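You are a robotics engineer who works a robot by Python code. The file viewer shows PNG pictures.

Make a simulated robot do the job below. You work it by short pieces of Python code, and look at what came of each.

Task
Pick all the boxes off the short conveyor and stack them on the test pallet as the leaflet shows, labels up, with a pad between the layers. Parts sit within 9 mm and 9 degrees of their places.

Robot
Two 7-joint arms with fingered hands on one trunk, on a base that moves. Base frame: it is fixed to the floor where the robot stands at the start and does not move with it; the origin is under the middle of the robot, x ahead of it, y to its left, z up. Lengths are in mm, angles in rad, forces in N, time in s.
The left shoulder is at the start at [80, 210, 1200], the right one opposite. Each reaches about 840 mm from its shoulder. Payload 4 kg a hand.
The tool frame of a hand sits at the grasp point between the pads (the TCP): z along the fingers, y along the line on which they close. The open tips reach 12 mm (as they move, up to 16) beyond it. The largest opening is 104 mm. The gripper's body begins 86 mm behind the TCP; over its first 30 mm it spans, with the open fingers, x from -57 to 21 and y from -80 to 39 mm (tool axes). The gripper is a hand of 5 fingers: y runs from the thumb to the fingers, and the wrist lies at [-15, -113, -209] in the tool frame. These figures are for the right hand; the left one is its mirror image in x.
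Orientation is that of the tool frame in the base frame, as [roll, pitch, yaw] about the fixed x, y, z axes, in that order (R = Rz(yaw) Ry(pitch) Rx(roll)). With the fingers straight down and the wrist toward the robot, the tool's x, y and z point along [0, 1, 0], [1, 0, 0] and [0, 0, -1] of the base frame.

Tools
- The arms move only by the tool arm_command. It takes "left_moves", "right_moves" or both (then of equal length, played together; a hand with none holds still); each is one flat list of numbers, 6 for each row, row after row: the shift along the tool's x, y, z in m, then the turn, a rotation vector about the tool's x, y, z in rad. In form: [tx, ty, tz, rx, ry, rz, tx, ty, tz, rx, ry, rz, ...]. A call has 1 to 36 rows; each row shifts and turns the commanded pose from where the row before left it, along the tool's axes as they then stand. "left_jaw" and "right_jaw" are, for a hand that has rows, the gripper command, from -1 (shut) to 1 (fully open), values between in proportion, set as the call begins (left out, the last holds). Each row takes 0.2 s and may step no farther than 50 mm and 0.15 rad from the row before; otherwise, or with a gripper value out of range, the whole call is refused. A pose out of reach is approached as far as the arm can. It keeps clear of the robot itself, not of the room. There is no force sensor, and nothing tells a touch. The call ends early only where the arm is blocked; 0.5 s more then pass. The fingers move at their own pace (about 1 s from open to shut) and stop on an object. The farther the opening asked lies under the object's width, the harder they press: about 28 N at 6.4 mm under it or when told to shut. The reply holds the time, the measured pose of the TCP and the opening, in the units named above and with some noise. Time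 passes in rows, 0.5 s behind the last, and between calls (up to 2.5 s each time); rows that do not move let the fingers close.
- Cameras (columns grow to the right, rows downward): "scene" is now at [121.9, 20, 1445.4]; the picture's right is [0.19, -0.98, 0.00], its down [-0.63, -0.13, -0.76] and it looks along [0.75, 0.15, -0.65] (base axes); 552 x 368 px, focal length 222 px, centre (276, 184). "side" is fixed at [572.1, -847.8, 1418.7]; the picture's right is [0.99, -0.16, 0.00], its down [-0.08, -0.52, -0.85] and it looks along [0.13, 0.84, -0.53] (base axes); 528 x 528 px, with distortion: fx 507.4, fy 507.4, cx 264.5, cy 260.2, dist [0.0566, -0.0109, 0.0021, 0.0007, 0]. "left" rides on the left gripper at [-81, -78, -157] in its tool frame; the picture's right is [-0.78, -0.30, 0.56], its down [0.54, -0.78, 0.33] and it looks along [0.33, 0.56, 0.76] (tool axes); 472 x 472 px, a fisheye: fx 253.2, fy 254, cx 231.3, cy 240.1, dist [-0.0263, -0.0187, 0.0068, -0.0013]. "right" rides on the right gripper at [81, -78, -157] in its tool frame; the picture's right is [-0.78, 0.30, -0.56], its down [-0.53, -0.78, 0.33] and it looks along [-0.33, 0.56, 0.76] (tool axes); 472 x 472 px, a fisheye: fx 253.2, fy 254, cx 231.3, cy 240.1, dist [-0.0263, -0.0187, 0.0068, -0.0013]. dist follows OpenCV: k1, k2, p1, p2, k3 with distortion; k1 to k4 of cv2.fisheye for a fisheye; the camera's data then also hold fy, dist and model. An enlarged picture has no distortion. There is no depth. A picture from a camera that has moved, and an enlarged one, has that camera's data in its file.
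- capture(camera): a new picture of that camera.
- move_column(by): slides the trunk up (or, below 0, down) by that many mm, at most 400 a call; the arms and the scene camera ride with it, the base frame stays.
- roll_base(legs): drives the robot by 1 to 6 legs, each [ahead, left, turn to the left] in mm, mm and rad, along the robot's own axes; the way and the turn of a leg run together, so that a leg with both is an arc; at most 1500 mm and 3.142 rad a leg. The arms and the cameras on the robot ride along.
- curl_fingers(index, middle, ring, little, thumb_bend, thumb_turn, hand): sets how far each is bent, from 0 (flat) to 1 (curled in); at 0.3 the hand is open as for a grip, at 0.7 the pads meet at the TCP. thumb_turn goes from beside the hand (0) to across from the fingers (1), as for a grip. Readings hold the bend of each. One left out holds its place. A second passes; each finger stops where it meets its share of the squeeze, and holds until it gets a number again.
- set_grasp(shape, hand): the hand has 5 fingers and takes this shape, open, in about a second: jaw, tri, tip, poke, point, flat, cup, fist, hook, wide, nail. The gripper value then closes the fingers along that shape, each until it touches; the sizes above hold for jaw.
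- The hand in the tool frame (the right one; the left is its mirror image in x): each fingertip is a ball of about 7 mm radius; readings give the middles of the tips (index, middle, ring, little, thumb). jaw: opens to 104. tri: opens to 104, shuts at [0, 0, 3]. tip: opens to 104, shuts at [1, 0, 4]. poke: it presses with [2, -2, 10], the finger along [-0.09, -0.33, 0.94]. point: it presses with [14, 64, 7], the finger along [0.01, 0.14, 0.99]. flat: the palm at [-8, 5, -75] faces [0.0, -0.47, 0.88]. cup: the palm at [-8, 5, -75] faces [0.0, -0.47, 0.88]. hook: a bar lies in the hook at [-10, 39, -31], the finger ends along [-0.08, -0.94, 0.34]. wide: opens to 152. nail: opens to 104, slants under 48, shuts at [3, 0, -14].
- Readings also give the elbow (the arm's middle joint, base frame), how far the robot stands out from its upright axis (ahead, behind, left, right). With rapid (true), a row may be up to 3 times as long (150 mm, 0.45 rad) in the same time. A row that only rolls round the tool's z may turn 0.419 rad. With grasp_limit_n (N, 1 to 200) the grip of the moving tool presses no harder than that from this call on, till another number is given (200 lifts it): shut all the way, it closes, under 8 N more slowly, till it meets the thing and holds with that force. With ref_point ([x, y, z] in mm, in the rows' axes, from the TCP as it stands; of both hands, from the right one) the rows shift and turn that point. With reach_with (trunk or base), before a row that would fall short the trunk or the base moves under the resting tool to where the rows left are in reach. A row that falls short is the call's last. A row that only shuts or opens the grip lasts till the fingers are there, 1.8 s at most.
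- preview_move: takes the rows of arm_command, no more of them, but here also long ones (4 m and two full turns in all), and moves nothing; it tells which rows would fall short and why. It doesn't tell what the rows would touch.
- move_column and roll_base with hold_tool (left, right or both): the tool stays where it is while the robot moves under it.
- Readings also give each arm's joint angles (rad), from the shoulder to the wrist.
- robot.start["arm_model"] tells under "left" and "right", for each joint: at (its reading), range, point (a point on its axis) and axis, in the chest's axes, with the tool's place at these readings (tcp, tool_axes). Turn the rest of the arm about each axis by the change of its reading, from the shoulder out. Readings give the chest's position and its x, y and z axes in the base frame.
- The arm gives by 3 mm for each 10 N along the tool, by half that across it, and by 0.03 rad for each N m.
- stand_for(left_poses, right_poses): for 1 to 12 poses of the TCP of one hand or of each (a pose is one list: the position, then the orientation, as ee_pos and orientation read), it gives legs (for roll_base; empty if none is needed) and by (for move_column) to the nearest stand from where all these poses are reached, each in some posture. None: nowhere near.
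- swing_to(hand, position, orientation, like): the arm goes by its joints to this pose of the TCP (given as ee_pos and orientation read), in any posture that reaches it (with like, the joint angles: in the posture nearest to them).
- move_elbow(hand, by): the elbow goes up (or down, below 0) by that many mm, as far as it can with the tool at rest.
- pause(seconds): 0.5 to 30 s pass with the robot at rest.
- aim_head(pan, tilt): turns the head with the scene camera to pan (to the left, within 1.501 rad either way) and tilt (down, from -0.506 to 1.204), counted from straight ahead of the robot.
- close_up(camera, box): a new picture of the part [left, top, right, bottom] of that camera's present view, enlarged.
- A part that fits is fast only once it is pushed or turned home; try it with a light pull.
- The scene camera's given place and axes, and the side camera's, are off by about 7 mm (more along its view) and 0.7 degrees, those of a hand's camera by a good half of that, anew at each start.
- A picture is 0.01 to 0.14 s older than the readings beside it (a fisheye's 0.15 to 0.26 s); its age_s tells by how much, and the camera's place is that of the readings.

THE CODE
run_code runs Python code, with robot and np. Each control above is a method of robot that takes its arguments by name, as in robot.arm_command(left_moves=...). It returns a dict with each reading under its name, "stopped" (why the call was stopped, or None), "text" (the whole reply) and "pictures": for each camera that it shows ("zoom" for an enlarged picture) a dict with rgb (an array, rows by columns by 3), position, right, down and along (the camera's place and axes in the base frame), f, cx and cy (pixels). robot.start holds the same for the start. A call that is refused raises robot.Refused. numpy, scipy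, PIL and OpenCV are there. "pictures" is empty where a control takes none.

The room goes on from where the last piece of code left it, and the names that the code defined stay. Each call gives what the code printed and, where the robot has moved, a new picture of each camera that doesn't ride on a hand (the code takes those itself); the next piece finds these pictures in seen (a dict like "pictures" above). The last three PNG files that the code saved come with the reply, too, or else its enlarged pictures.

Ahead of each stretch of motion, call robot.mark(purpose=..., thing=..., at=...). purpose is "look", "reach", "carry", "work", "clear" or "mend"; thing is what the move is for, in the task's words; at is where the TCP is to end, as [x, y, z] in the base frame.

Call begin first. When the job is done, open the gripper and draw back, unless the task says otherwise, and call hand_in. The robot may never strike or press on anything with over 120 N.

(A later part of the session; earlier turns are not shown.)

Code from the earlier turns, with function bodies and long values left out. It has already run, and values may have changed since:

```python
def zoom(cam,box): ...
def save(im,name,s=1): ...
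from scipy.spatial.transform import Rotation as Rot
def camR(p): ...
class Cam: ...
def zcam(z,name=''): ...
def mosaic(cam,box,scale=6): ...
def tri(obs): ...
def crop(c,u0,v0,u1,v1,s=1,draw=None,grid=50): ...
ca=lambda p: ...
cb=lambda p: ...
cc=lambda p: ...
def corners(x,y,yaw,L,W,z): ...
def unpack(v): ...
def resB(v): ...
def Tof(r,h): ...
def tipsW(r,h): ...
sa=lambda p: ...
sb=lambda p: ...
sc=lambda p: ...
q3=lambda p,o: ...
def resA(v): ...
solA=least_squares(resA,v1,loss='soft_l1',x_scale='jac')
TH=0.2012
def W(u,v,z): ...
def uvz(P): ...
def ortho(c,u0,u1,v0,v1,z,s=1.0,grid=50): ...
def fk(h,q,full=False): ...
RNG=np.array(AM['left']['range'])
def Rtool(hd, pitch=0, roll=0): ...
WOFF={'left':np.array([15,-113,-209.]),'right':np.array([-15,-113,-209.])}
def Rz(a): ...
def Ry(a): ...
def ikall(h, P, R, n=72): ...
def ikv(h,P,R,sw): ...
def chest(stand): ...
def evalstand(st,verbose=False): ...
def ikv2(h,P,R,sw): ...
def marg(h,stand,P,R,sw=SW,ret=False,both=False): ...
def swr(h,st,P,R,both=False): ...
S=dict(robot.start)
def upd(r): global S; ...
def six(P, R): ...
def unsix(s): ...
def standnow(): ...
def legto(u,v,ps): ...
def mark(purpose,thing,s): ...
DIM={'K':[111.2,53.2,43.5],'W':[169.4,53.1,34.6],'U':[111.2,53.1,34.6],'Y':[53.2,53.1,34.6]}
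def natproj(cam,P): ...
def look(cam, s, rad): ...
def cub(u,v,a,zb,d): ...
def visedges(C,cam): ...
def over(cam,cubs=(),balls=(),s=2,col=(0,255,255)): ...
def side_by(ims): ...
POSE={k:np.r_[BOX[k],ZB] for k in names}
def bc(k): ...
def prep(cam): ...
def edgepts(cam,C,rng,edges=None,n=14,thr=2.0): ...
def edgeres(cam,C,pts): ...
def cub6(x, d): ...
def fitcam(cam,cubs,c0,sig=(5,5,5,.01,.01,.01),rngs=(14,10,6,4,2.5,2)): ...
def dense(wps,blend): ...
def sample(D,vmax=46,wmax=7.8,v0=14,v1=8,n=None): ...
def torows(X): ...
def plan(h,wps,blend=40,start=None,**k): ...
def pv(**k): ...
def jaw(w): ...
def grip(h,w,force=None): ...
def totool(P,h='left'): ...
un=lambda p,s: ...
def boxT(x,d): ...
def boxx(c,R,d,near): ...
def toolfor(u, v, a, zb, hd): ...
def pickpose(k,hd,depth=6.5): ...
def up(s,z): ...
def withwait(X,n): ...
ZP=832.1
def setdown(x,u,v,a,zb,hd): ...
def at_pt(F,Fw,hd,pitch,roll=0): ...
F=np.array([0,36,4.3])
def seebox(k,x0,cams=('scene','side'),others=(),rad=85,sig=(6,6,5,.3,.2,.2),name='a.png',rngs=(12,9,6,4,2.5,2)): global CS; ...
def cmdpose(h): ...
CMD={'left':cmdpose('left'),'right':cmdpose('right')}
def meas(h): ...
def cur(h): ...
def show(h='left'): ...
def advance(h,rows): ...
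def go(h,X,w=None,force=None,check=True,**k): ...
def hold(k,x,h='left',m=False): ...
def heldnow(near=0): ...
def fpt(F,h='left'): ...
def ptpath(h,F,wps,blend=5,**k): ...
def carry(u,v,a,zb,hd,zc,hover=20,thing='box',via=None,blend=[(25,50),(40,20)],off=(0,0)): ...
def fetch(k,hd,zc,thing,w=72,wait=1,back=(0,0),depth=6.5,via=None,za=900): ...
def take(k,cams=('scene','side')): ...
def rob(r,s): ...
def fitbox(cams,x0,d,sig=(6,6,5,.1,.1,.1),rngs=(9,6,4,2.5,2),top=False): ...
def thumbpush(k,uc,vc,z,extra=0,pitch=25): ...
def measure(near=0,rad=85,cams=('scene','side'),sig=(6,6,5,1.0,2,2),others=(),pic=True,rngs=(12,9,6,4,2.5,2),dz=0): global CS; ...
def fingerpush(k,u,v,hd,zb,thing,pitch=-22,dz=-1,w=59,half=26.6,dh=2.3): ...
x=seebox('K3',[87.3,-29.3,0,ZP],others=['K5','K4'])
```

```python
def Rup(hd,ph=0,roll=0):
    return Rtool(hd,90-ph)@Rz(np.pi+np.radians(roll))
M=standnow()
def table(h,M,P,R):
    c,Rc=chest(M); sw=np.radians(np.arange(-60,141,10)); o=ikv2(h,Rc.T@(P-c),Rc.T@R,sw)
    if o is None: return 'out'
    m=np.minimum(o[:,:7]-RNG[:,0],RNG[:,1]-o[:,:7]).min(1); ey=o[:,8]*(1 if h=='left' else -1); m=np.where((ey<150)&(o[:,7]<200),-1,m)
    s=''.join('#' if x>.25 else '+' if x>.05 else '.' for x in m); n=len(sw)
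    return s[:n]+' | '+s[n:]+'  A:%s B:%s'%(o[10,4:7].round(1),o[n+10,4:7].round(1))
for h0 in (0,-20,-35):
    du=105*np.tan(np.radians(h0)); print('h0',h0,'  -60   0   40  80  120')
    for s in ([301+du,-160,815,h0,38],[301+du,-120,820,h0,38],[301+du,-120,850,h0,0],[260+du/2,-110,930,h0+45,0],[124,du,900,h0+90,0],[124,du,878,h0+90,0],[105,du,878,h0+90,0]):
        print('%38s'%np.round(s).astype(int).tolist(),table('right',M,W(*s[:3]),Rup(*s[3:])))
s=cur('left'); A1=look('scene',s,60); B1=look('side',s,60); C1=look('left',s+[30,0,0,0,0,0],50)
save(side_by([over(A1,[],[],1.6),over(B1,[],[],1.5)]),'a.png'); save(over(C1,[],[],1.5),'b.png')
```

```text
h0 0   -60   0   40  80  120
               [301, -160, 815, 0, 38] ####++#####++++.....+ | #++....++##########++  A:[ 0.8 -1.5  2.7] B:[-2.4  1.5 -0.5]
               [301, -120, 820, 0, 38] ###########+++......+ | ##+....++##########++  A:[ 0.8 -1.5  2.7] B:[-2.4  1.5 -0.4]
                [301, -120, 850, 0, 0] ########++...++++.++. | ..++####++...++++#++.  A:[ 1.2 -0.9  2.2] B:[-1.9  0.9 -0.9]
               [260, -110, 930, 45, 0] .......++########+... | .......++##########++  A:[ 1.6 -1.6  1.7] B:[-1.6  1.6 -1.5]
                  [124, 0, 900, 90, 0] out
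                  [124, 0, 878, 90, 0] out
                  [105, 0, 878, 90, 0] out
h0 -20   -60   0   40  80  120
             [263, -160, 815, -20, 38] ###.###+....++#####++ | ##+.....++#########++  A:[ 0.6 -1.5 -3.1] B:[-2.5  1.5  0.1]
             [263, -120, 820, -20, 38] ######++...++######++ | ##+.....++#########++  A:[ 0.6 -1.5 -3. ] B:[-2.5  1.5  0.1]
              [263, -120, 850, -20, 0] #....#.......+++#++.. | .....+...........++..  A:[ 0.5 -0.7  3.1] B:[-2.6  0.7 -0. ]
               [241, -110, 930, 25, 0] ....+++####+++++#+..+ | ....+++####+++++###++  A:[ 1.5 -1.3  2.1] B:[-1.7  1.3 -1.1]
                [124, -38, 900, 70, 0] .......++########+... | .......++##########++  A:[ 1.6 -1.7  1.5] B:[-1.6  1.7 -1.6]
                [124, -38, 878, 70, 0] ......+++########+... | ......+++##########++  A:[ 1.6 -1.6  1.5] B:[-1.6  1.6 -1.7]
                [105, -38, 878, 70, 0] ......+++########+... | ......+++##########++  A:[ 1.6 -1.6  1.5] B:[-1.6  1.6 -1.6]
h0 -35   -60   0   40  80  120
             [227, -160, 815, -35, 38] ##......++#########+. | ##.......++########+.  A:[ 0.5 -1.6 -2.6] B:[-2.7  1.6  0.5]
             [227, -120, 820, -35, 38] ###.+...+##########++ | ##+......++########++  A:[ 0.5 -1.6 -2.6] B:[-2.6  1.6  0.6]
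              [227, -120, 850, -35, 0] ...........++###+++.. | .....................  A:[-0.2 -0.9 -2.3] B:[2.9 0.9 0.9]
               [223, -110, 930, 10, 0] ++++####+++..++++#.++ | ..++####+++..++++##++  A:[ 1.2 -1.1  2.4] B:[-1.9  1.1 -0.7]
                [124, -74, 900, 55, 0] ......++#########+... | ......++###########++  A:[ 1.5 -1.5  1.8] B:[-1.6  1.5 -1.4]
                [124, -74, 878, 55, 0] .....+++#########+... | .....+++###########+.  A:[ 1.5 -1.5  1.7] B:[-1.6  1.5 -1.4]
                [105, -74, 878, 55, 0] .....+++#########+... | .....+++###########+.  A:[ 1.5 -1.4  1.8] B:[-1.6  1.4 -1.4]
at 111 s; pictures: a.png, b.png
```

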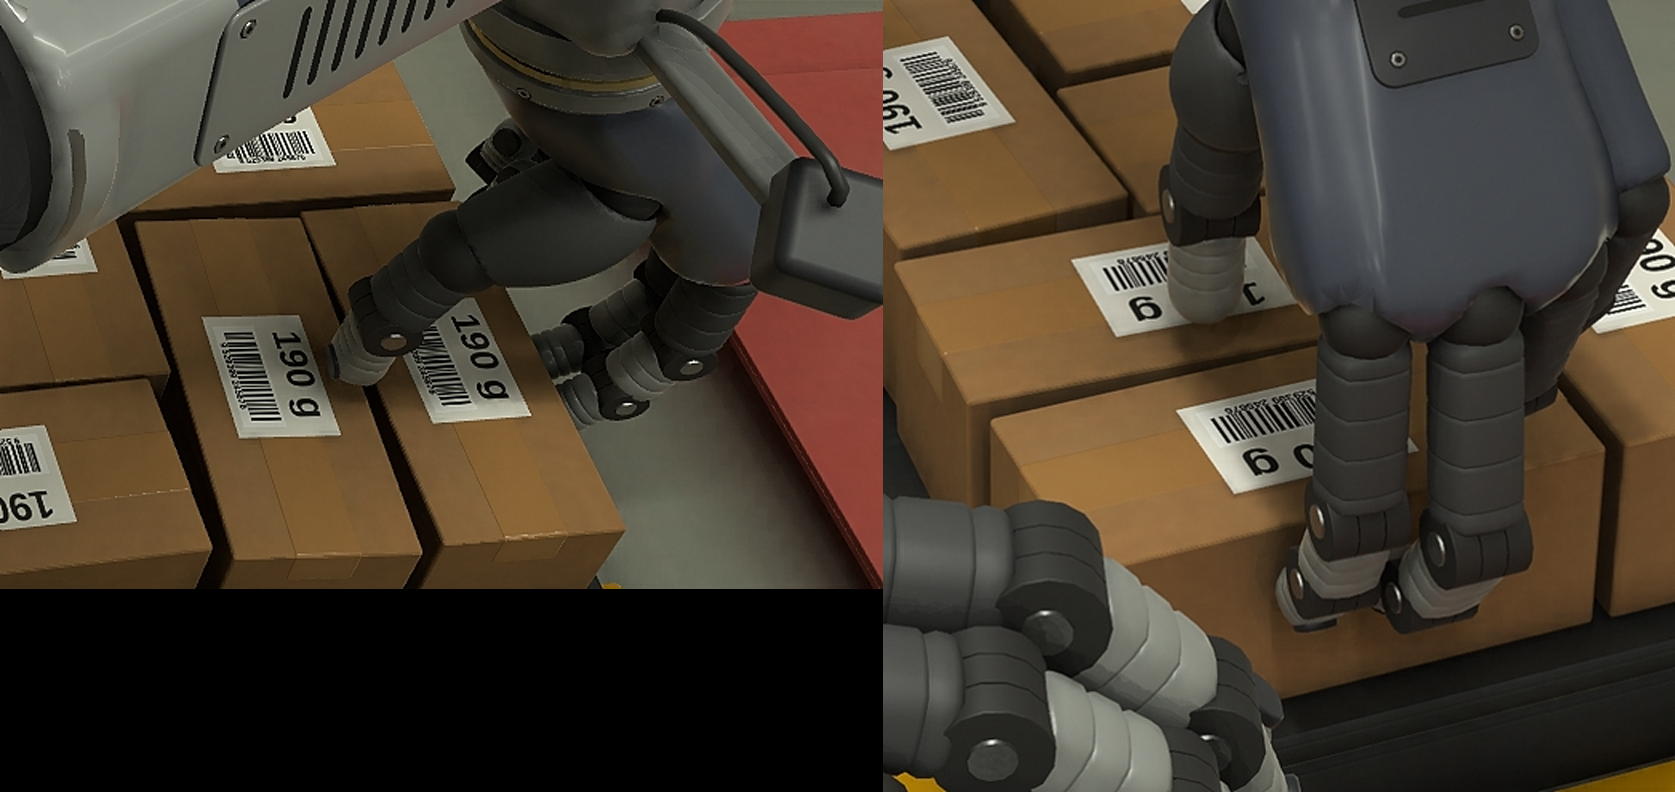

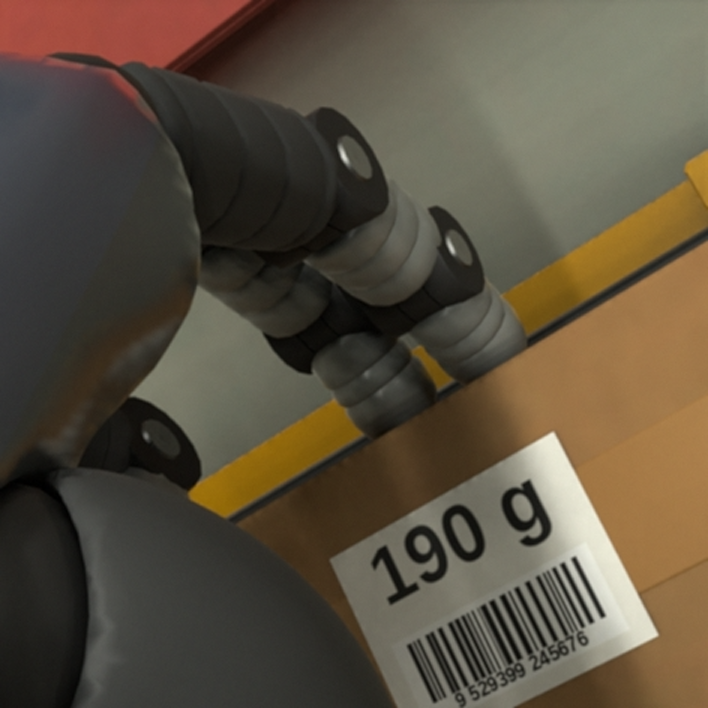

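```python
p,R=Tof(S,'left'); tips=np.array(S['left_fingertips']); print(tips)
def rayt(cam,uv): return totool(cam.pos),cam.ray(uv)@R
for nm,a,b,c in [('idxPIP',(692,367),(1318-883,517),(352,156)),('idxDIP',(626,409),(1297-883,580),(457,246)),('thumbIP',(393,342),(1171-883,204),None)]:
    ob=[(A1,un(a,1.6)),(B1,un(b,1.5))]+([(C1,un(c,1.5))] if c else [])
    P,e=tri(ob); print(nm,totool(P).round(1),np.round(e,1))
for nm,b in [('iPIP',(1318-883,517)),('iDIP',(1297-883,580)),('mPIP',(1438-883,546)),('mDIP',(1394-883,597))]:
    o,d=rayt(B1,un(b,1.5)); print(nm,[(o+d*(y-o[1])/d[1]).round(1).tolist() for y in (40,45,50,55)])
for z in (1200,1130,1060):
  for h0 in (-5,-10,-15):
    du=105*np.tan(np.radians(h0)); print('z',z,'h0',h0,' '*27,'-60   0   40  80  120'); Mz=np.r_[M[:3],z]
    for s in ([301+du,-160,815,h0,40],[301+du,-120,850,h0+5,0],[260+du/2,-110,930,h0+45,0],[126,du,890,h0+90,0],[105,du,878,h0+90,0]):
        print('%38s'%np.round(s).astype(int).tolist(),table('right',Mz,W(*s[:3]),Rup(*s[3:])))
```

```text
[[ -7.5  36.6   3.9]
 [  9.7  37.    4. ]
 [ 25.6  -7.6 -56. ]
 [ 35.9  -7.5 -61.9]
 [ -0.5 -37.7   2.9]]
idxPIP [-17.6  43.6 -35.3] [1.7 0.3 1.9]
idxDIP [-16.1  41.8  -9.8] [1.5 0.3 1.7]
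thumbIP [ -8.1 -44.1 -16.6] [0.4 0.4]
iPIP [[-14.8, 40.0, -28.2], [-18.9, 45.0, -37.4], [-23.0, 50.0, -46.5], [-27.1, 55.0, -55.7]]
iDIP [[-14.7, 40.0, -6.0], [-18.8, 45.0, -15.4], [-23.0, 50.0, -24.9], [-27.1, 55.0, -34.3]]
mPIP [[16.3, 40.0, -4.2], [11.8, 45.0, -13.7], [7.3, 50.0, -23.1], [2.8, 55.0, -32.6]]
mDIP [[10.1, 40.0, 11.6], [5.7, 45.0, 2.0], [1.3, 50.0, -7.7], [-3.2, 55.0, -17.4]]
z 1200 h0 -5                             -60   0   40  80  120
              [292, -160, 815, -5, 40] ####+++###++......... | ##+.....+##########++  A:[ 0.7 -1.6  2.8] B:[-2.4  1.6 -0.3]
                [292, -120, 850, 0, 0] ########+....++++.++. | ..++####+....++++#++.  A:[ 1.2 -0.9  2.2] B:[-1.9  0.9 -0.9]
               [255, -110, 930, 40, 0] ......++#########+... | ......++###########++  A:[ 1.6 -1.5  1.8] B:[-1.6  1.5 -1.4]
                 [126, -9, 890, 85, 0] ++++++++++++++++++... | ....+++++++++++++++++  A:[ 1.5 -1.8  1.1] B:[-1.7  1.8 -2.1]
                 [105, -9, 878, 85, 0] +++++++++++######+... | ....+++++++########++  A:[ 1.5 -1.8  1.1] B:[-1.6  1.8 -2. ]
z 1200 h0 -10                             -60   0   40  80  120
             [282, -160, 815, -10, 40] ####+++##++.....+++++ | ##+.....+##########++  A:[ 0.7 -1.6  2.9] B:[-2.5  1.6 -0.2]
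               [282, -120, 850, -5, 0] ###.###+......++.#++. | ..+.###+......+++#++.  A:[ 1.1 -0.8  2.4] B:[-2.1  0.8 -0.7]
               [251, -110, 930, 35, 0] ......++#########+... | ......++###########++  A:[ 1.5 -1.5  1.9] B:[-1.6  1.5 -1.3]
                [126, -19, 890, 80, 0] ......+++++######+... | ......+++++########++  A:[ 1.5 -1.8  1.2] B:[-1.6  1.8 -1.9]
                [105, -19, 878, 80, 0] ......++++#######+... | ......++++#########++  A:[ 1.5 -1.7  1.3] B:[-1.6  1.7 -1.9]
z 1200 h0 -15                             -60   0   40  80  120
             [273, -160, 815, -15, 40] #####+##+....+++###++ | ##+.....+##########++  A:[ 0.7 -1.6  3.1] B:[-2.5  1.6 -0.1]
              [273, -120, 850, -10, 0] ##...##........++#++. | .....##.......++.+++.  A:[ 0.9 -0.7  2.6] B:[-2.2  0.7 -0.5]
               [246, -110, 930, 30, 0] .....++######+###+..+ | .....++######+#####++  A:[ 1.5 -1.4  2. ] B:[-1.6  1.4 -1.2]
                [126, -28, 890, 75, 0] ......++++#######+... | ......++++#########++  A:[ 1.5 -1.7  1.4] B:[-1.6  1.7 -1.8]
                [105, -28, 878, 75, 0] ......+++########+... | ......+++##########++  A:[ 1.5 -1.7  1.4] B:[-1.6  1.7 -1.7]
z 1130 h0 -5                             -60   0   40  80  120
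              [292, -160, 815, -5, 40] #+++...++++.......... | #+++...+++##########+  A:[ 0.8 -1.7  2.9] B:[-2.3  1.7 -0.3]
                [292, -120, 850, 0, 0] ++#######++..++++#++. | ...+#####++..++++##+.  A:[ 1.2 -1.   2.4] B:[-2.   1.  -0.7]
               [255, -110, 930, 40, 0] .......++########+... | .......++###########+  A:[ 1.6 -1.6  1.9] B:[-1.5  1.6 -1.2]
                 [126, -9, 890, 85, 0] .........+++++###+... | .........+++++######+  A:[ 1.6 -1.9  1.3] B:[-1.6  1.9 -1.9]
                 [105, -9, 878, 85, 0] .........+++#####+... | .........+++########+  A:[ 1.6 -1.9  1.3] B:[-1.6  1.9 -1.8]
z 1130 h0 -10                             -60   0   40  80  120
             [282, -160, 815, -10, 40] #+++...+++.....+++++. | #+++....++##########+  A:[ 0.8 -1.7  3. ] B:[-2.4  1.7 -0.1]
               [282, -120, 850, -5, 0] ########+.....+..##+. | ...+####+.....+++##+.  A:[ 1.  -1.   2.6] B:[-2.1  1.  -0.5]
               [251, -110, 930, 35, 0] .......++########+... | .......++###########+  A:[ 1.6 -1.5  2. ] B:[-1.5  1.5 -1.1]
                [126, -19, 890, 80, 0] .........+++#####+... | .........+++########+  A:[ 1.6 -1.8  1.4] B:[-1.6  1.8 -1.7]
                [105, -19, 878, 80, 0] ........+++######+... | ........+++#########+  A:[ 1.6 -1.8  1.5] B:[-1.5  1.8 -1.7]
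z 1130 h0 -15                             -60   0   40  80  120
             [273, -160, 815, -15, 40] #+++...++....++++###+ | #+++....++##########+  A:[ 0.7 -1.7 -3.1] B:[-2.4  1.7  0. ]
              [273, -120, 850, -10, 0] ###.###+......+++##+. | ....+##+......+++.++.  A:[ 0.9 -0.9  2.8] B:[-2.3  0.9 -0.3]
               [246, -110, 930, 30, 0] ......++######+##+..+ | ......++######+#####+  A:[ 1.6 -1.5  2.1] B:[-1.6  1.5 -1. ]
                [126, -28, 890, 75, 0] ........+++######+... | ........+++#########+  A:[ 1.6 -1.8  1.5] B:[-1.5  1.8 -1.6]
                [105, -28, 878, 75, 0] ........++#######+... | ........++##########+  A:[ 1.6 -1.7  1.6] B:[-1.5  1.7 -1.6]
z 1060 h0 -5                             -60   0   40  80  120
              [292, -160, 815, -5, 40] +.................... | +.........++#######+.  A:[ 0.9 -1.9  3. ] B:[-2.2  1.9 -0.2]
                [292, -120, 850, 0, 0] +++++#####+++++++++#+ | ...++#####++++++++##+  A:[ 1.2 -1.2  2.6] B:[-1.9  1.2 -0.5]
               [255, -110, 930, 40, 0] ........++#######+... | ........++#########++  A:[ 1.7 -1.7  2.1] B:[-1.4  1.7 -1.1]
                 [126, -9, 890, 85, 0] ...........++++##+... | ...........++++#####+  A:[ 1.6 -2.   1.4] B:[-1.5  2.  -1.7]
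                 [105, -9, 878, 85, 0] ..........+++####+... | ..........+++#######+  A:[ 1.6 -1.9  1.5] B:[-1.5  1.9 -1.6]
z 1060 h0 -10                             -60   0   40  80  120
             [282, -160, 815, -10, 40] +..............++.... | +.........++######++.  A:[ 0.9 -1.9  3.1] B:[-2.3  1.9 -0.1]
               [282, -120, 850, -5, 0] ++++#####++++.....##+ | ...++####+++++++++#..  A:[ 1.1 -1.1  2.8] B:[-2.1  1.1 -0.4]
               [251, -110, 930, 35, 0] ........+########+... | ........+##########++  A:[ 1.7 -1.6  2.2] B:[-1.5  1.6 -1. ]
                [126, -19, 890, 80, 0] ..........+++####+... | ..........+++#######+  A:[ 1.7 -1.9  1.6] B:[-1.5  1.9 -1.6]
                [105, -19, 878, 80, 0] .........+++#####+... | .........+++########+  A:[ 1.7 -1.9  1.6] B:[-1.5  1.9 -1.5]
z 1060 h0 -15                             -60   0   40  80  120
             [273, -160, 815, -15, 40] +...........++++++++. | +.........++######++.  A:[ 0.9 -1.9 -3.1] B:[-2.3  1.9  0.1]
              [273, -120, 850, -10, 0] ++#######++...++++##+ | ....+####+++++++++.++  A:[ 0.9 -1.1  2.9] B:[-2.2  1.1 -0.2]
               [246, -110, 930, 30, 0] .......++########+... | .......++##########++  A:[ 1.6 -1.6  2.3] B:[-1.5  1.6 -0.9]
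                [126, -28, 890, 75, 0] .........+++#####+... | .........+++########+  A:[ 1.7 -1.9  1.7] B:[-1.5  1.9 -1.4]
                [105, -28, 878, 75, 0] .........++######+... | .........++#########+  A:[ 1.7 -1.8  1.7] B:[-1.5  1.8 -1.4]
at 111 s; pictures: none, as the robot has not moved
```

```python
w=solA.x[79:].reshape(3,6)
PAD1=np.r_[uvz([w[1,0],w[1,1],0])[:2],np.degrees(w[1,2]-TH),w[1,5]-3]; PAD2=np.r_[uvz([w[2,0],w[2,1],0])[:2],np.degrees(w[2,2]-TH),w[2,5]-3]; print(PAD1,PAD2)
DIM['P']=[236,178,3.0]
def unup(s): return W(*s[:3]),Rup(*s[3:6])
def sixup(P,R):
    Mx=Rup(0,0,0).T@R   # tool axes: x right, y down, z ahead
    e=Rot.from_matrix(Mx).as_euler('YXZ',degrees=True); return np.r_[uvz(P),-e[0],-e[1],e[2]]
print(sixup(*unup([1,2,3,20,30,10])))
def rowsPR(L):
    rows=[]
    for (Pa,Ra),(Pb,Rb) in zip(L[:-1],L[1:]): rows+=list(Ra.T@(Pb-Pa)/1000)+list(Rot.from_matrix(Ra.T@Rb).as_rotvec())
    return [float(x) for x in rows]
H0=-6; DU=105*np.tan(np.radians(H0)); UG=PAD1[0]+DU
PRE=np.array([UG,-150,852,H0,48,0.])
c,Rc=chest(standnow()); Pw,Rw=unup(PRE); o=ikv('right',Rc.T@(Pw-c),Rc.T@Rw,np.radians([0,10,20,30,40])); print(o)
q0=np.array(S['right_joint angles']); q1=o[2,:7]
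def jpath(h,q0,q1,A,B,n):
    c,Rc=chest(standnow()); L=[]
    tt=np.linspace(0,1,200); F_=[fk(h,q0+(q1-q0)*t) for t in tt]; F_=[(c+Rc@p,Rc@R) for p,R in F_]
    e0=(A[0]-F_[0][0],Rot.from_matrix(F_[0][1].T@A[1]).as_rotvec()); e1=(B[0]-F_[-1][0],Rot.from_matrix(F_[-1][1].T@B[1]).as_rotvec())
    s=np.linspace(0,1,n+1); r=0.12; g=np.clip(np.minimum(s,1-s)/r,0.15,1); s=np.r_[0,np.cumsum((g[1:]+g[:-1])/2)]; s/=s[-1]
    for t in s:
        p,R=fk(h,q0+(q1-q0)*t); p=c+Rc@p; R=Rc@R
        R=Rot.from_matrix(R).as_matrix()@Rot.from_rotvec(e0[1]*(1-t)+e1[1]*t).as_matrix(); L.append((p+e0[0]*(1-t)+e1[0]*t,R))
    return L
LR=jpath('right',q0,q1,unsix(CMD['right']),unup(PRE),32); rr=np.array(rowsPR(LR)).reshape(-1,6)
print(np.linalg.norm(rr[:,:3],axis=1).max(),np.linalg.norm(rr[:,3:],axis=1).max())
for p,R in LR[::4]: print(uvz(p).round(0),'wrist',uvz(p+R@WOFF['right']).round(0),'cam',uvz(p+R@[81,-78,-157]).round(0))
chain=[[UG,-130,828,H0,48,0],[UG,-108,828,H0,48,0],[UG,-108,850,H0,20,0],[UG,-108,880,H0+5,0,0],[UG-30,-100,950,H0+45,0,0],[126,DU,950,H0+90,0,0],[126,DU,878,H0+90,0,0],[150,DU,878,H0+90,0,0],[118,DU,885,H0+90,0,0]]
print(robot.preview_move(right_moves=rowsPR(LR[::2]+[unup(s) for s in chain]))['text'])
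```

```text
[300.578 -12.966   0.002 824.198] [300.483  15.005   0.021 821.147]
[ 1.  2.  3. 20. 30. 10.]
[[   0.529    0.53     0.       1.516    0.064   -1.979    2.46   194.022 -279.76  -268.975    0.   ]
 [   0.759    0.549   -0.325    1.516    0.241   -1.961    2.589  175.493 -313.343 -265.753    0.175]
 [   0.956    0.604   -0.617    1.516    0.412   -1.922    2.711  159.142 -346.849 -256.187    0.349]
 [   1.103    0.685   -0.862    1.516    0.575   -1.865    2.822  145.468 -379.261 -240.565    0.524]
 [   1.205    0.784   -1.065    1.516    0.727   -1.792    2.921  134.885 -409.594 -219.365    0.698]]
0.012897259784040783 0.12853630550489362
[ 330. -200. 1000.] wrist [ 283. -417. 1087.] cam [ 208. -332. 1070.]
[ 313. -182.  997.] wrist [ 289. -398. 1094.] cam [ 212. -314. 1096.]
[ 284. -153.  993.] wrist [ 297. -364. 1104.] cam [ 233. -273. 1136.]
[ 264. -131.  986.] wrist [ 299. -330. 1113.] cam [ 265. -228. 1153.]
[ 254. -113.  971.] wrist [ 297. -297. 1117.] cam [ 301. -185. 1144.]
[ 254. -104.  945.] wrist [ 291. -266. 1116.] cam [ 334. -159. 1112.]
[ 263. -108.  910.] wrist [ 283. -238. 1109.] cam [ 357. -159. 1070.]
[ 279. -130.  871.] wrist [ 274. -214. 1094.] cam [ 367. -185. 1034.]
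[ 290. -150.  852.] wrist [ 269. -204. 1083.] cam [ 365. -205. 1021.]
right hand would fall short: row 24 (row 24: joint 4 at its end (1 is at the shoulder); short by 5.0 mm and 0.0 rad; another posture of the arm reaches the last pose; with reach_with the robot looks for a place from which the rows are in reach)
right fingertips at the last pose, as now bent (base frame): [[773.0, -142.0, 827.0], [755.0, -143.0, 826.0], [739.0, -149.0, 826.0], [726.0, -169.0, 828.0], [767.0, -144.0, 944.0]]
at 111 s; pictures: scene, side
```

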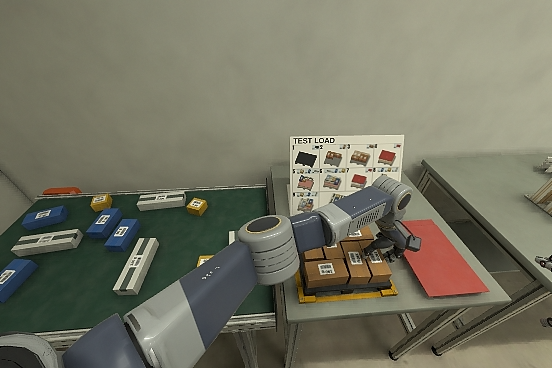

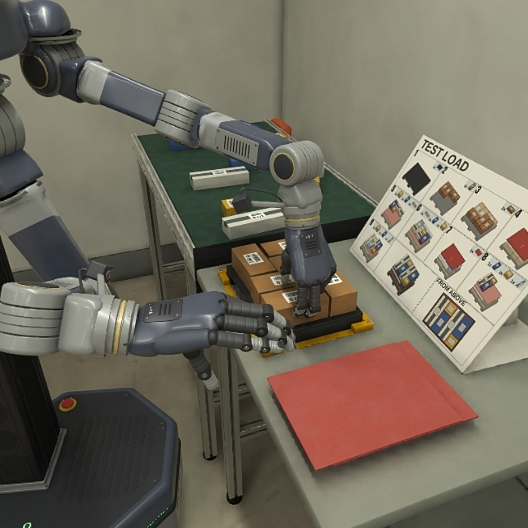

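```python
H0=-9; DU=105*np.tan(np.radians(H0)); UG=PAD1[0]+DU
PRE=np.array([UG-4,-137,850,H0,48,0.])
Pw,Rw=unup(PRE); o=ikv('right',Rc.T@(Pw-c),Rc.T@Rw,np.radians([0,10,20,30,40])); print(o[:,:7]); q1=o[2,:7]
LR=jpath('right',q0,q1,unsix(CMD['right']),unup(PRE),31); rr=np.array(rowsPR(LR)).reshape(-1,6); print(np.linalg.norm(rr[:,3:],axis=1).max())
chain=[[UG,-130,832,H0,48,0],[UG,-106,832,H0,48,0],[UG,-108,850,H0,20,0],[UG,-108,880,H0+5,0,0],[UG-30,-100,950,H0+45,0,0],[130,DU,950,H0+90,0,0],[130,DU,878,H0+90,0,0],[155,DU,878,H0+86,0,0],[118,DU,885,H0+86,0,0]]
ok=pv(right_moves=rowsPR(LR[::2]+[LR[-1]]+[unup(s) for s in chain])); print(ok)
G=pickpose('U1',84); s=cur('left'); s1=up(s,935); s1[0]+=4
XL=plan('left',[s1,up(G,905)],blend=[(15,50)],v1=10,v0=14,n=31); print(len(XL))
ok=ok and pv(left_moves=torows(XL),right_moves=rowsPR(LR)); print(ok)
if ok:
    mark('reach','pad',PRE)
    upd(robot.set_grasp(shape='tri',hand='right'))
    r=upd(robot.arm_command(left_moves=torows(XL),right_moves=rowsPR(LR),left_jaw=jaw(70),right_jaw=jaw(36))); advance('left',torows(XL)); show()
    CR=PRE.copy(); print(sixup(*Tof(S,'right')),S['right_grip_width'],S['right_joint angles'],S['right_fingertips'],uvz(S['right_elbow']),standnow())
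```

```text
[[ 0.481  0.53  -0.     1.509  0.057 -1.966  2.556]
 [ 0.711  0.549 -0.325  1.509  0.232 -1.949  2.684]
 [ 0.906  0.604 -0.616  1.509  0.402 -1.911  2.805]
 [ 1.053  0.684 -0.861  1.509  0.564 -1.856  2.916]
 [ 1.155  0.782 -1.065  1.509  0.715 -1.784  3.015]]
0.1339572625354303
True
32
True
left t=119.4 cmd [-717.7  156.   905.    84.4   -0.     0. ] err [ -0.8  -1.6 -17.7  -0.   -1.2  -0.2] w 70.1 q [ 1.03  1.12 -1.    0.88  0.25 -1.57  1.41] elbow [-612. -172. 1056.]
[ 280.372 -138.525  850.2     -9.451   47.967   -0.428] 35.6 [-0.129, 0.717, 0.951, 1.51, -0.527, -1.864, 2.128] [[7.3, 24.8, 4.5], [-9.1, 25.6, 4.1], [-24.9, -7.4, -55.4], [-35.5, -8.4, -61.8], [0.2, -25.8, 3.3]] [  -4.948 -284.96   963.5  ] [-241.435 -488.199  -16.341 1200.   ]
at 119 s; pictures: scene, side
```

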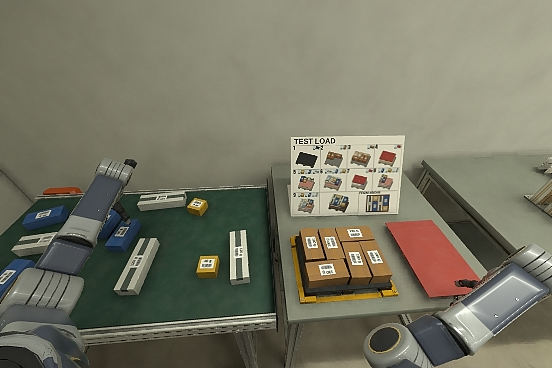

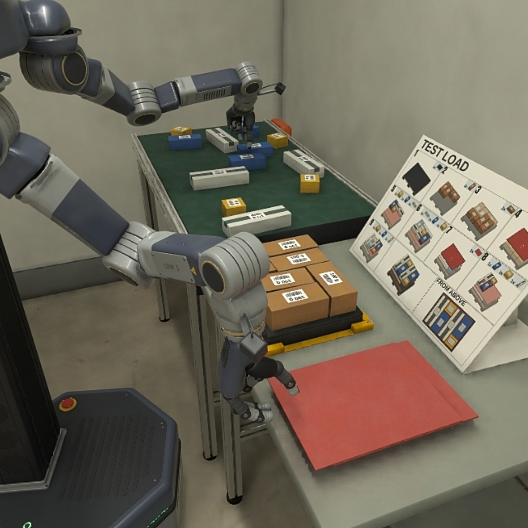

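```python
def cmdPR(h):
    key=h+' fingertips at the last pose, as now bent (base frame)'
    def q(t): return np.array(robot.preview_move(**{h+'_moves':list(map(float,t))+[0.,0.,0.]})[key]).mean(0)
    a=q([1.5,0,0]); b=q([-1.5,0,0]); c=q([0,1.5,0]); d=q([0,-1.5,0])
    ex=(a-b); ey=(c-d); Mx=np.c_[ex/np.linalg.norm(ex),ey/np.linalg.norm(ey),np.cross(ex,ey)/9e6]; U,_,Vt=np.linalg.svd(Mx); R=U@Vt
    return (a+b+c+d)/4-R@np.array(S[h+'_fingertips']).mean(0),R
def sync(h='left'):
    s=six(*cmdPR(h)); s[3]+=360*np.round((CMD[h][3]-s[3])/360); d=s-CMD[h]
    if np.abs(d[:3]).max()>.8 or np.abs(d[3:]).max()>.06: print('resync',d.round(2)); CMD[h]=s
sync(); CR=sixup(*cmdPR('right')); print(CR)
CS=[look(c,[0,0,860],150) for c in ('scene','side')]
for k in ('K1','K2','K4','K6','K5','K3'):
    x,n=fitbox(CS,POSE[k],DIM['K'],rngs=(5,3,2),top=True); POSE[k]=x[:4]; print(k,x[:3].round(1),n)
save(ortho(CS[0],-140,140,-110,110,ZP+43.5,3,grid=29),'c.png')
TR=tipsW(S,'right'); print(uvz(TR))
def pc(p): return cub(p[0],p[1],p[2],p[3],DIM['P'])
B1=look('side',[283,-135,835],55); C1=look('right',[283,-125,830],60); A1=look('scene',[283,-125,830],60)
save(side_by([over(B1,[pc(PAD1),pc(PAD2)],TR,1.8),over(C1,[pc(PAD1),pc(PAD2)],TR,1.8)]),'a.png'); save(over(A1,[pc(PAD1),pc(PAD2)],TR,1.5),'b.png')
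```

```text
resync [ -1.07  -0.37 -16.93  -0.06  -1.15  -0.27]
[ 280.105 -137.114  850.172   -8.985   48.001    0.031]
K1 [-87.2  34.9   0.7] [(48, 48), (46, 59)]
K2 [-27.3  30.1   0.8] [(49, 49), (65, 65)]
K4 [57.9 58.7 90.1] [(45, 47), (55, 65)]
K6 [-62.  -55.5  92.2] [(56, 57), (13, 17)]
K5 [ 29.1 -28.9  -2.8] [(47, 54), (49, 58)]
K3 [ 86.6 -28.1   0.2] [(54, 55), (46, 71)]
[[ 285.232 -154.913  830.29 ]
 [ 268.905 -153.161  829.969]
 [ 250.545 -165.732  896.179]
 [ 239.491 -167.543  901.549]
 [ 283.889 -117.443  865.024]]
at 119 s; pictures: scene, side, c.png, a.png, b.png
```

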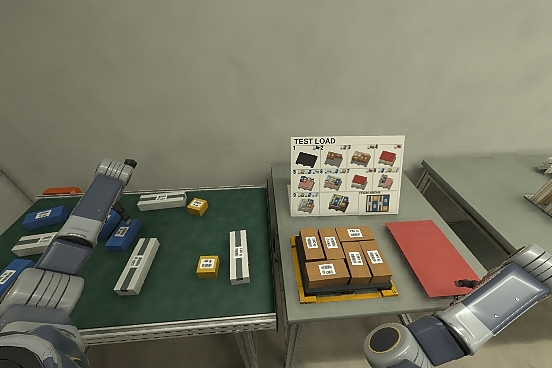

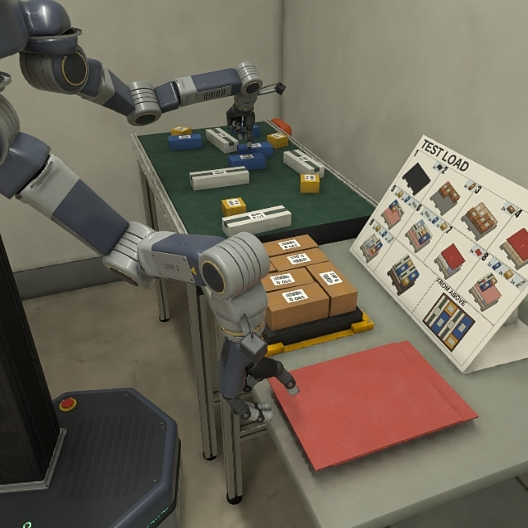

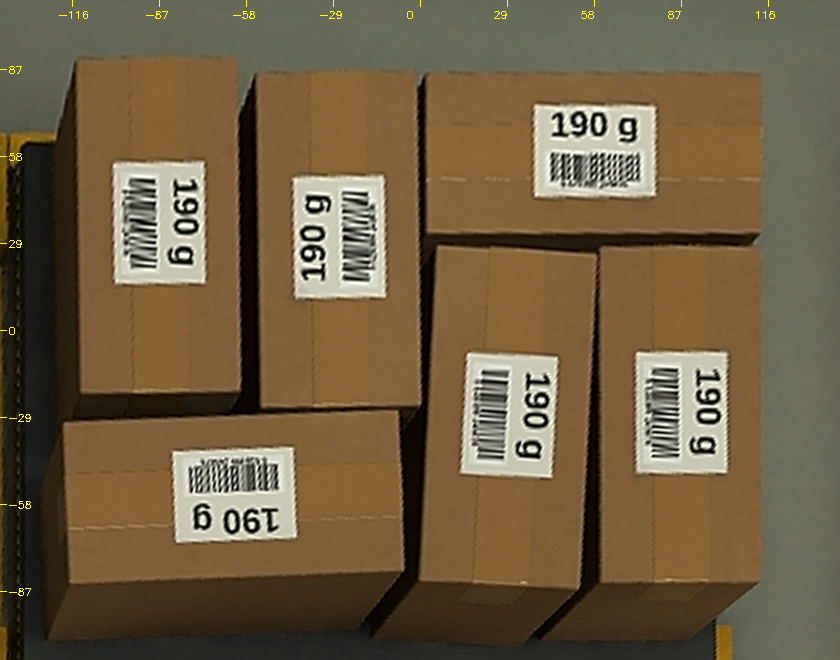

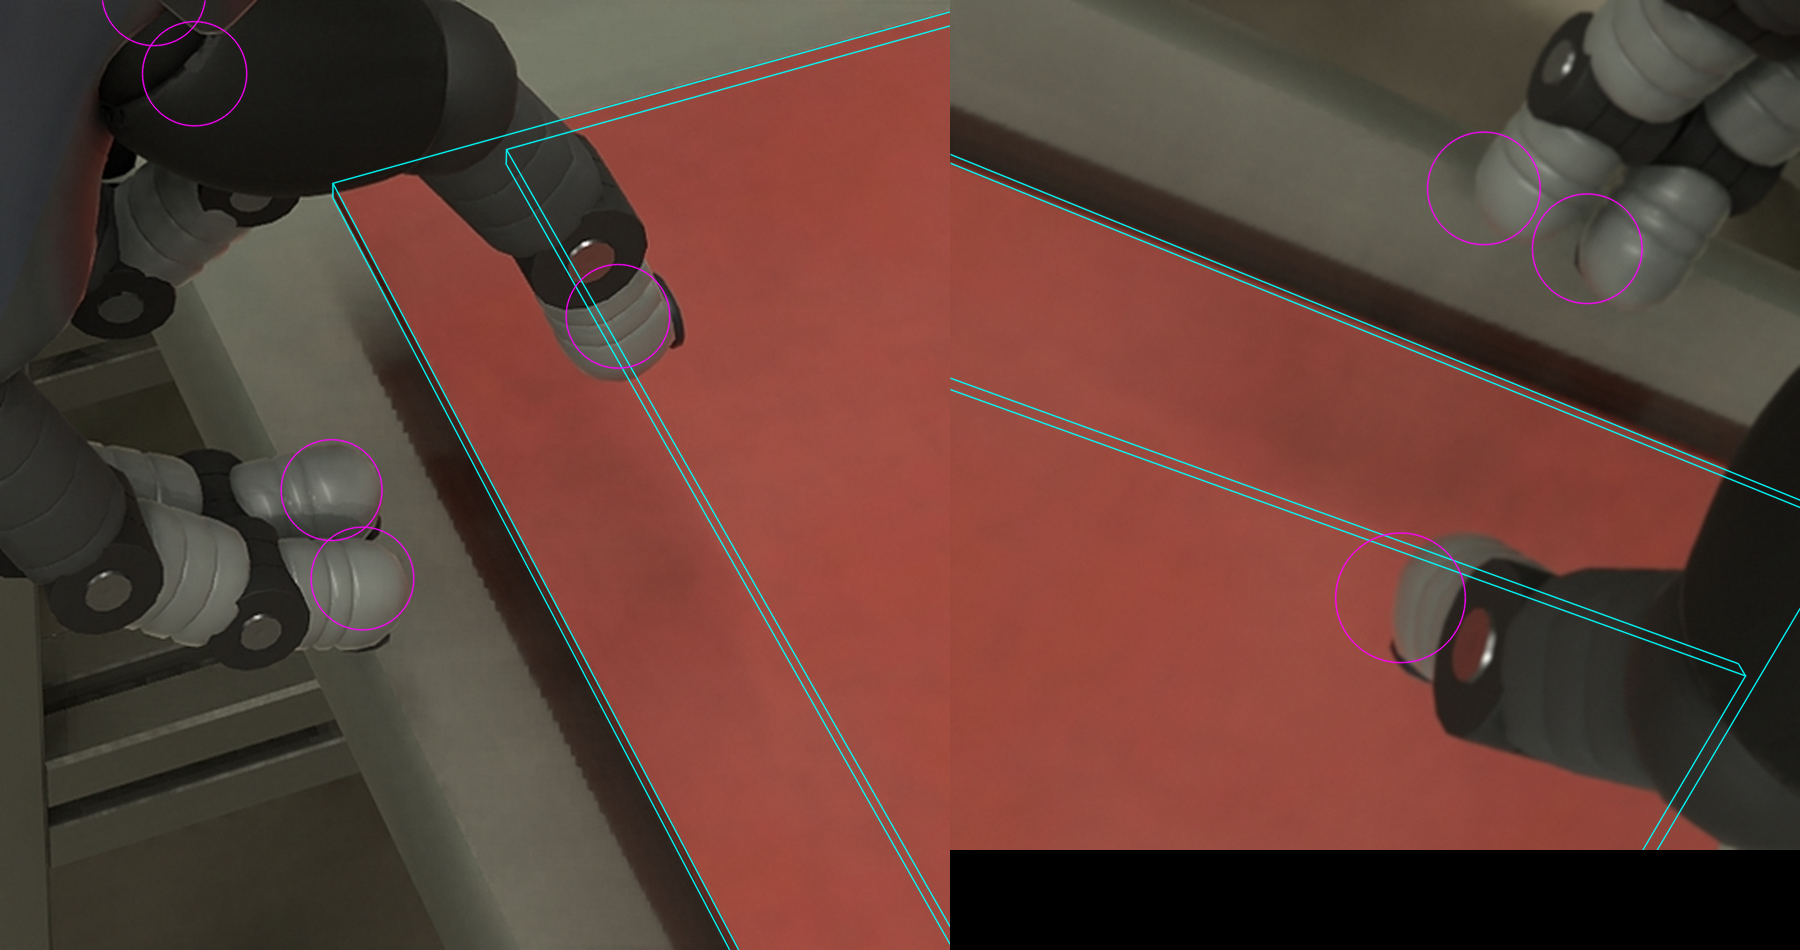

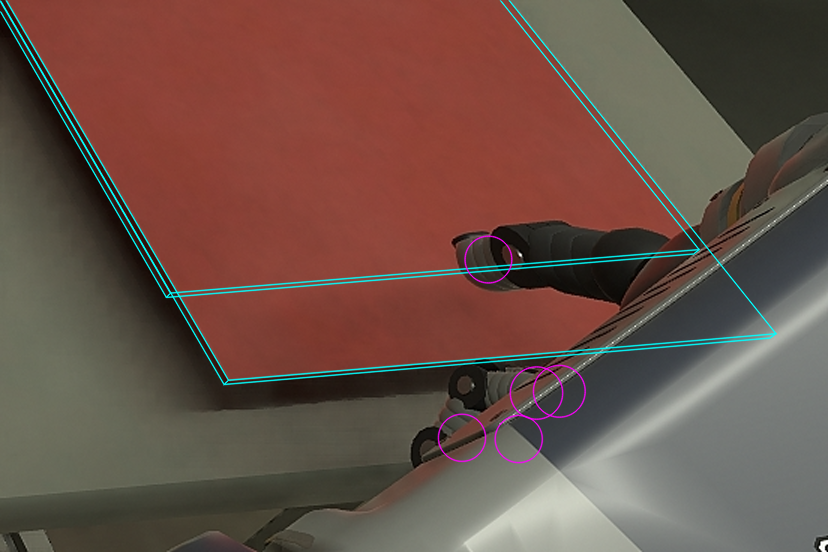

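```python
def rowsU(X): return rowsPR([unup(s) for s in X])
def syncR():
    global CR
    s=sixup(*cmdPR('right')); d=s-CR
    if np.abs(d[:3]).max()>.8 or np.abs(d[3:]).max()>.06: print('resync',d.round(2)); CR=s
def planR(wps,blend=10,F=None,**k):
    s=CR.copy()
    if F is not None: p,R=unup(s); s[:3]=uvz(p+R@F)
    Y=sample(dense([s]+[np.r_[w,np.zeros(6-len(w))] for w in wps],blend),**k)
    if F is not None: Y=np.array([np.r_[uvz(W(*y[:3])-Rup(*y[3:])@F),y[3:]] for y in Y])
    return Y
def showR():
    print('right t=%.1f'%S['clock'],'cmd',CR.round(1),'err',(sixup(*Tof(S,'right'))-CR).round(1),'w',S['right_grip_width'],'q',np.round(S['right_joint angles'],2),'elbow',uvz(S['right_elbow']).round(0),'tips',uvz(tipsW(S,'right')[[0,1,4]]).round(1).tolist())
def goR(X,w=None,force=None,check=True):
    global CR
    rows=rowsU(X)
    if check and not pv(right_moves=rows): raise Exception('preview short')
    a=dict(right_moves=rows)
    if w is not None: a['right_jaw']=jaw(w)
    if force: a['grasp_limit_n']=force
    r=upd(robot.arm_command(**a)); CR=X[-1].copy(); showR()
    if r.get('stopped') or any('short' in k for k in r): print(r['text']); raise Exception('stopped')
X=planR([[281.5,-133,833.5,H0,48],[285,-105,833.5,H0,48]],blend=8,vmax=12,v0=6,v1=3); print(len(X))
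mark('reach','pad',X[-1]); goR(X)
TR=tipsW(S,'right')
B1=look('side',[283,-125,825],50); C1=look('right',[283,-125,825],45)
save(side_by([over(B1,[pc(PAD1),pc(PAD2)],TR,1.6),over(C1,[pc(PAD1),pc(PAD2)],TR,1.6)]),'a.png')
```

```text
7
right t=121.2 cmd [ 285.  -105.   833.5   -9.    48.     0. ] err [ 0.2  0.1  0.1 -0.5 -0.  -0.4] w 35.6 q [-0.12  0.76  0.94  1.37 -0.54 -1.77  2.2 ] elbow [  -5. -273.  975.] tips [[290.0, -121.3, 813.7], [273.7, -119.5, 813.4], [288.7, -83.8, 848.4]]
at 121 s; pictures: scene, side, a.png
```

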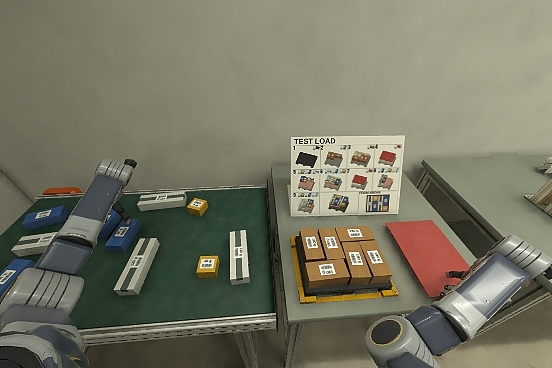

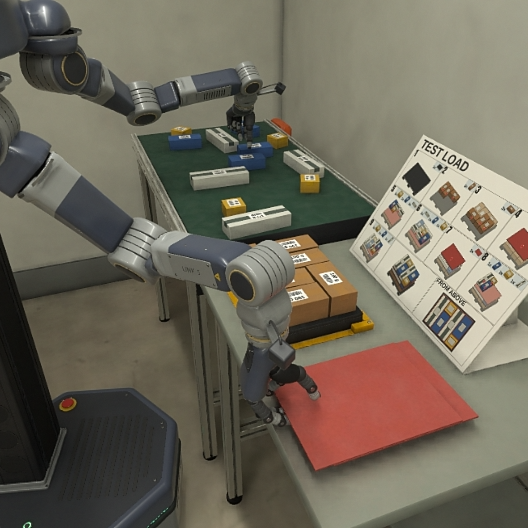

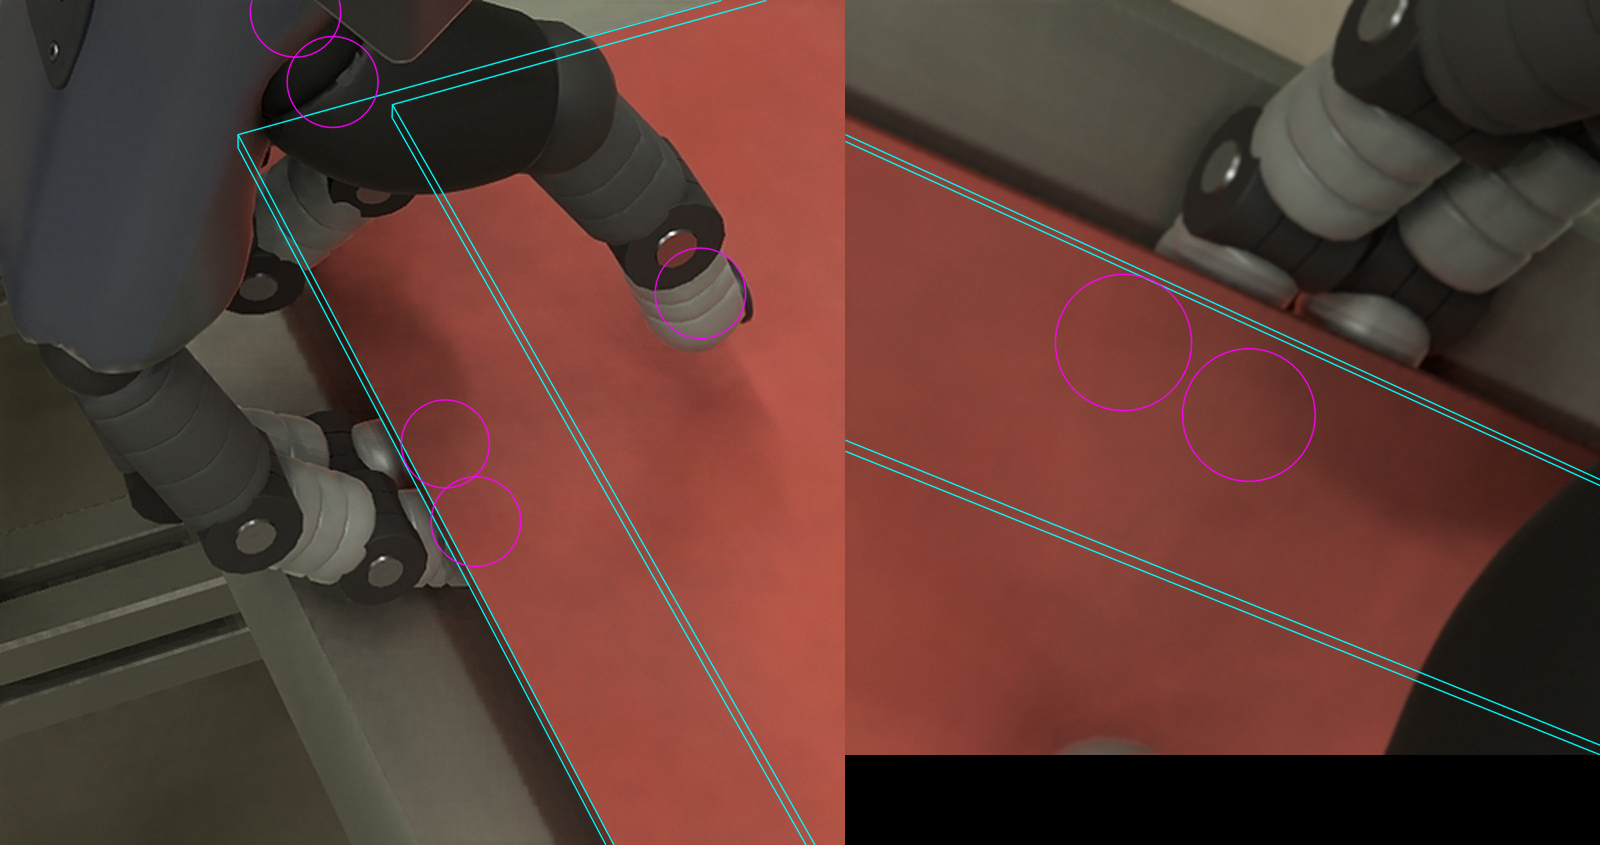

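```python
FU=np.array([-0.9,25.2,4.3]); p,R=unup(CR); f=uvz(p+R@FU); print(f)
X=planR([[f[0],f[1]+.5,f[2]+7,H0,38],[f[0],f[1]+1,831,H0,14]],blend=10,F=FU,vmax=8,wmax=5,v0=4,v1=3); print(len(X))
goR(X)
goR(np.array([CR,CR]),w=0,force=24,check=False); print(S['right_fingertips'],S['right_bend'])
TR=tipsW(S,'right')
CS=[look(c,[300,-13,835],150) for c in ('scene','side')]
x,n=fitbox(CS,[300.6,-13,0,839,0,8],DIM['P'],sig=(10,10,5,10,5,5),rngs=(16,12,8,5,3,2),top=True); print(x,n)
save(side_by([over(c,[cub6(x,DIM['P']),pc(PAD2)],TR,1.6) for c in CS]),'a.png')
B1=look('side',[283,-125,845],50); C1=look('right',[283,-125,845],45)
save(side_by([over(B1,[],TR,1.5),over(C1,[],TR,1.5)]),'b.png')
```

```text
[ 281.632 -120.514  813.442]
10
right t=123.4 cmd [ 282.8 -117.8  856.5   -9.    14.     0. ] err [ 0.1  0.9 -1.7 -0.2  0.   0.1] w 35.5 q [-0.32  0.48  1.32  1.7   0.15 -1.53  2.  ] elbow [ -45. -342.  931.] tips [[289.9, -119.6, 829.6], [273.6, -117.5, 829.0], [284.7, -107.5, 879.0]]
right t=125.3 cmd [ 282.8 -117.8  856.5   -9.    14.     0. ] err [ 0.1  1.1 -1.7 -0.2 -0.   0.1] w 0.0 q [-0.32  0.48  1.32  1.7   0.15 -1.53  2.  ] elbow [ -44. -337.  931.] tips [[291.0, -114.7, 850.0], [273.9, -113.6, 849.0], [284.1, -111.9, 861.4]]
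[[7.7, 3.9, 4.3], [-9.4, 5.3, 3.0], [-24.9, -6.9, -57.2], [-36.1, -7.9, -63.2], [0.4, -7.6, 3.2]] [0.7, 0.71, 0.96, 0.97, 0.69, 1.0]
[301.201 -11.011  -0.089 840.429   0.634   7.805] [(80, 130), (124, 151)]
at 125 s; pictures: scene, side, a.png, b.png
```

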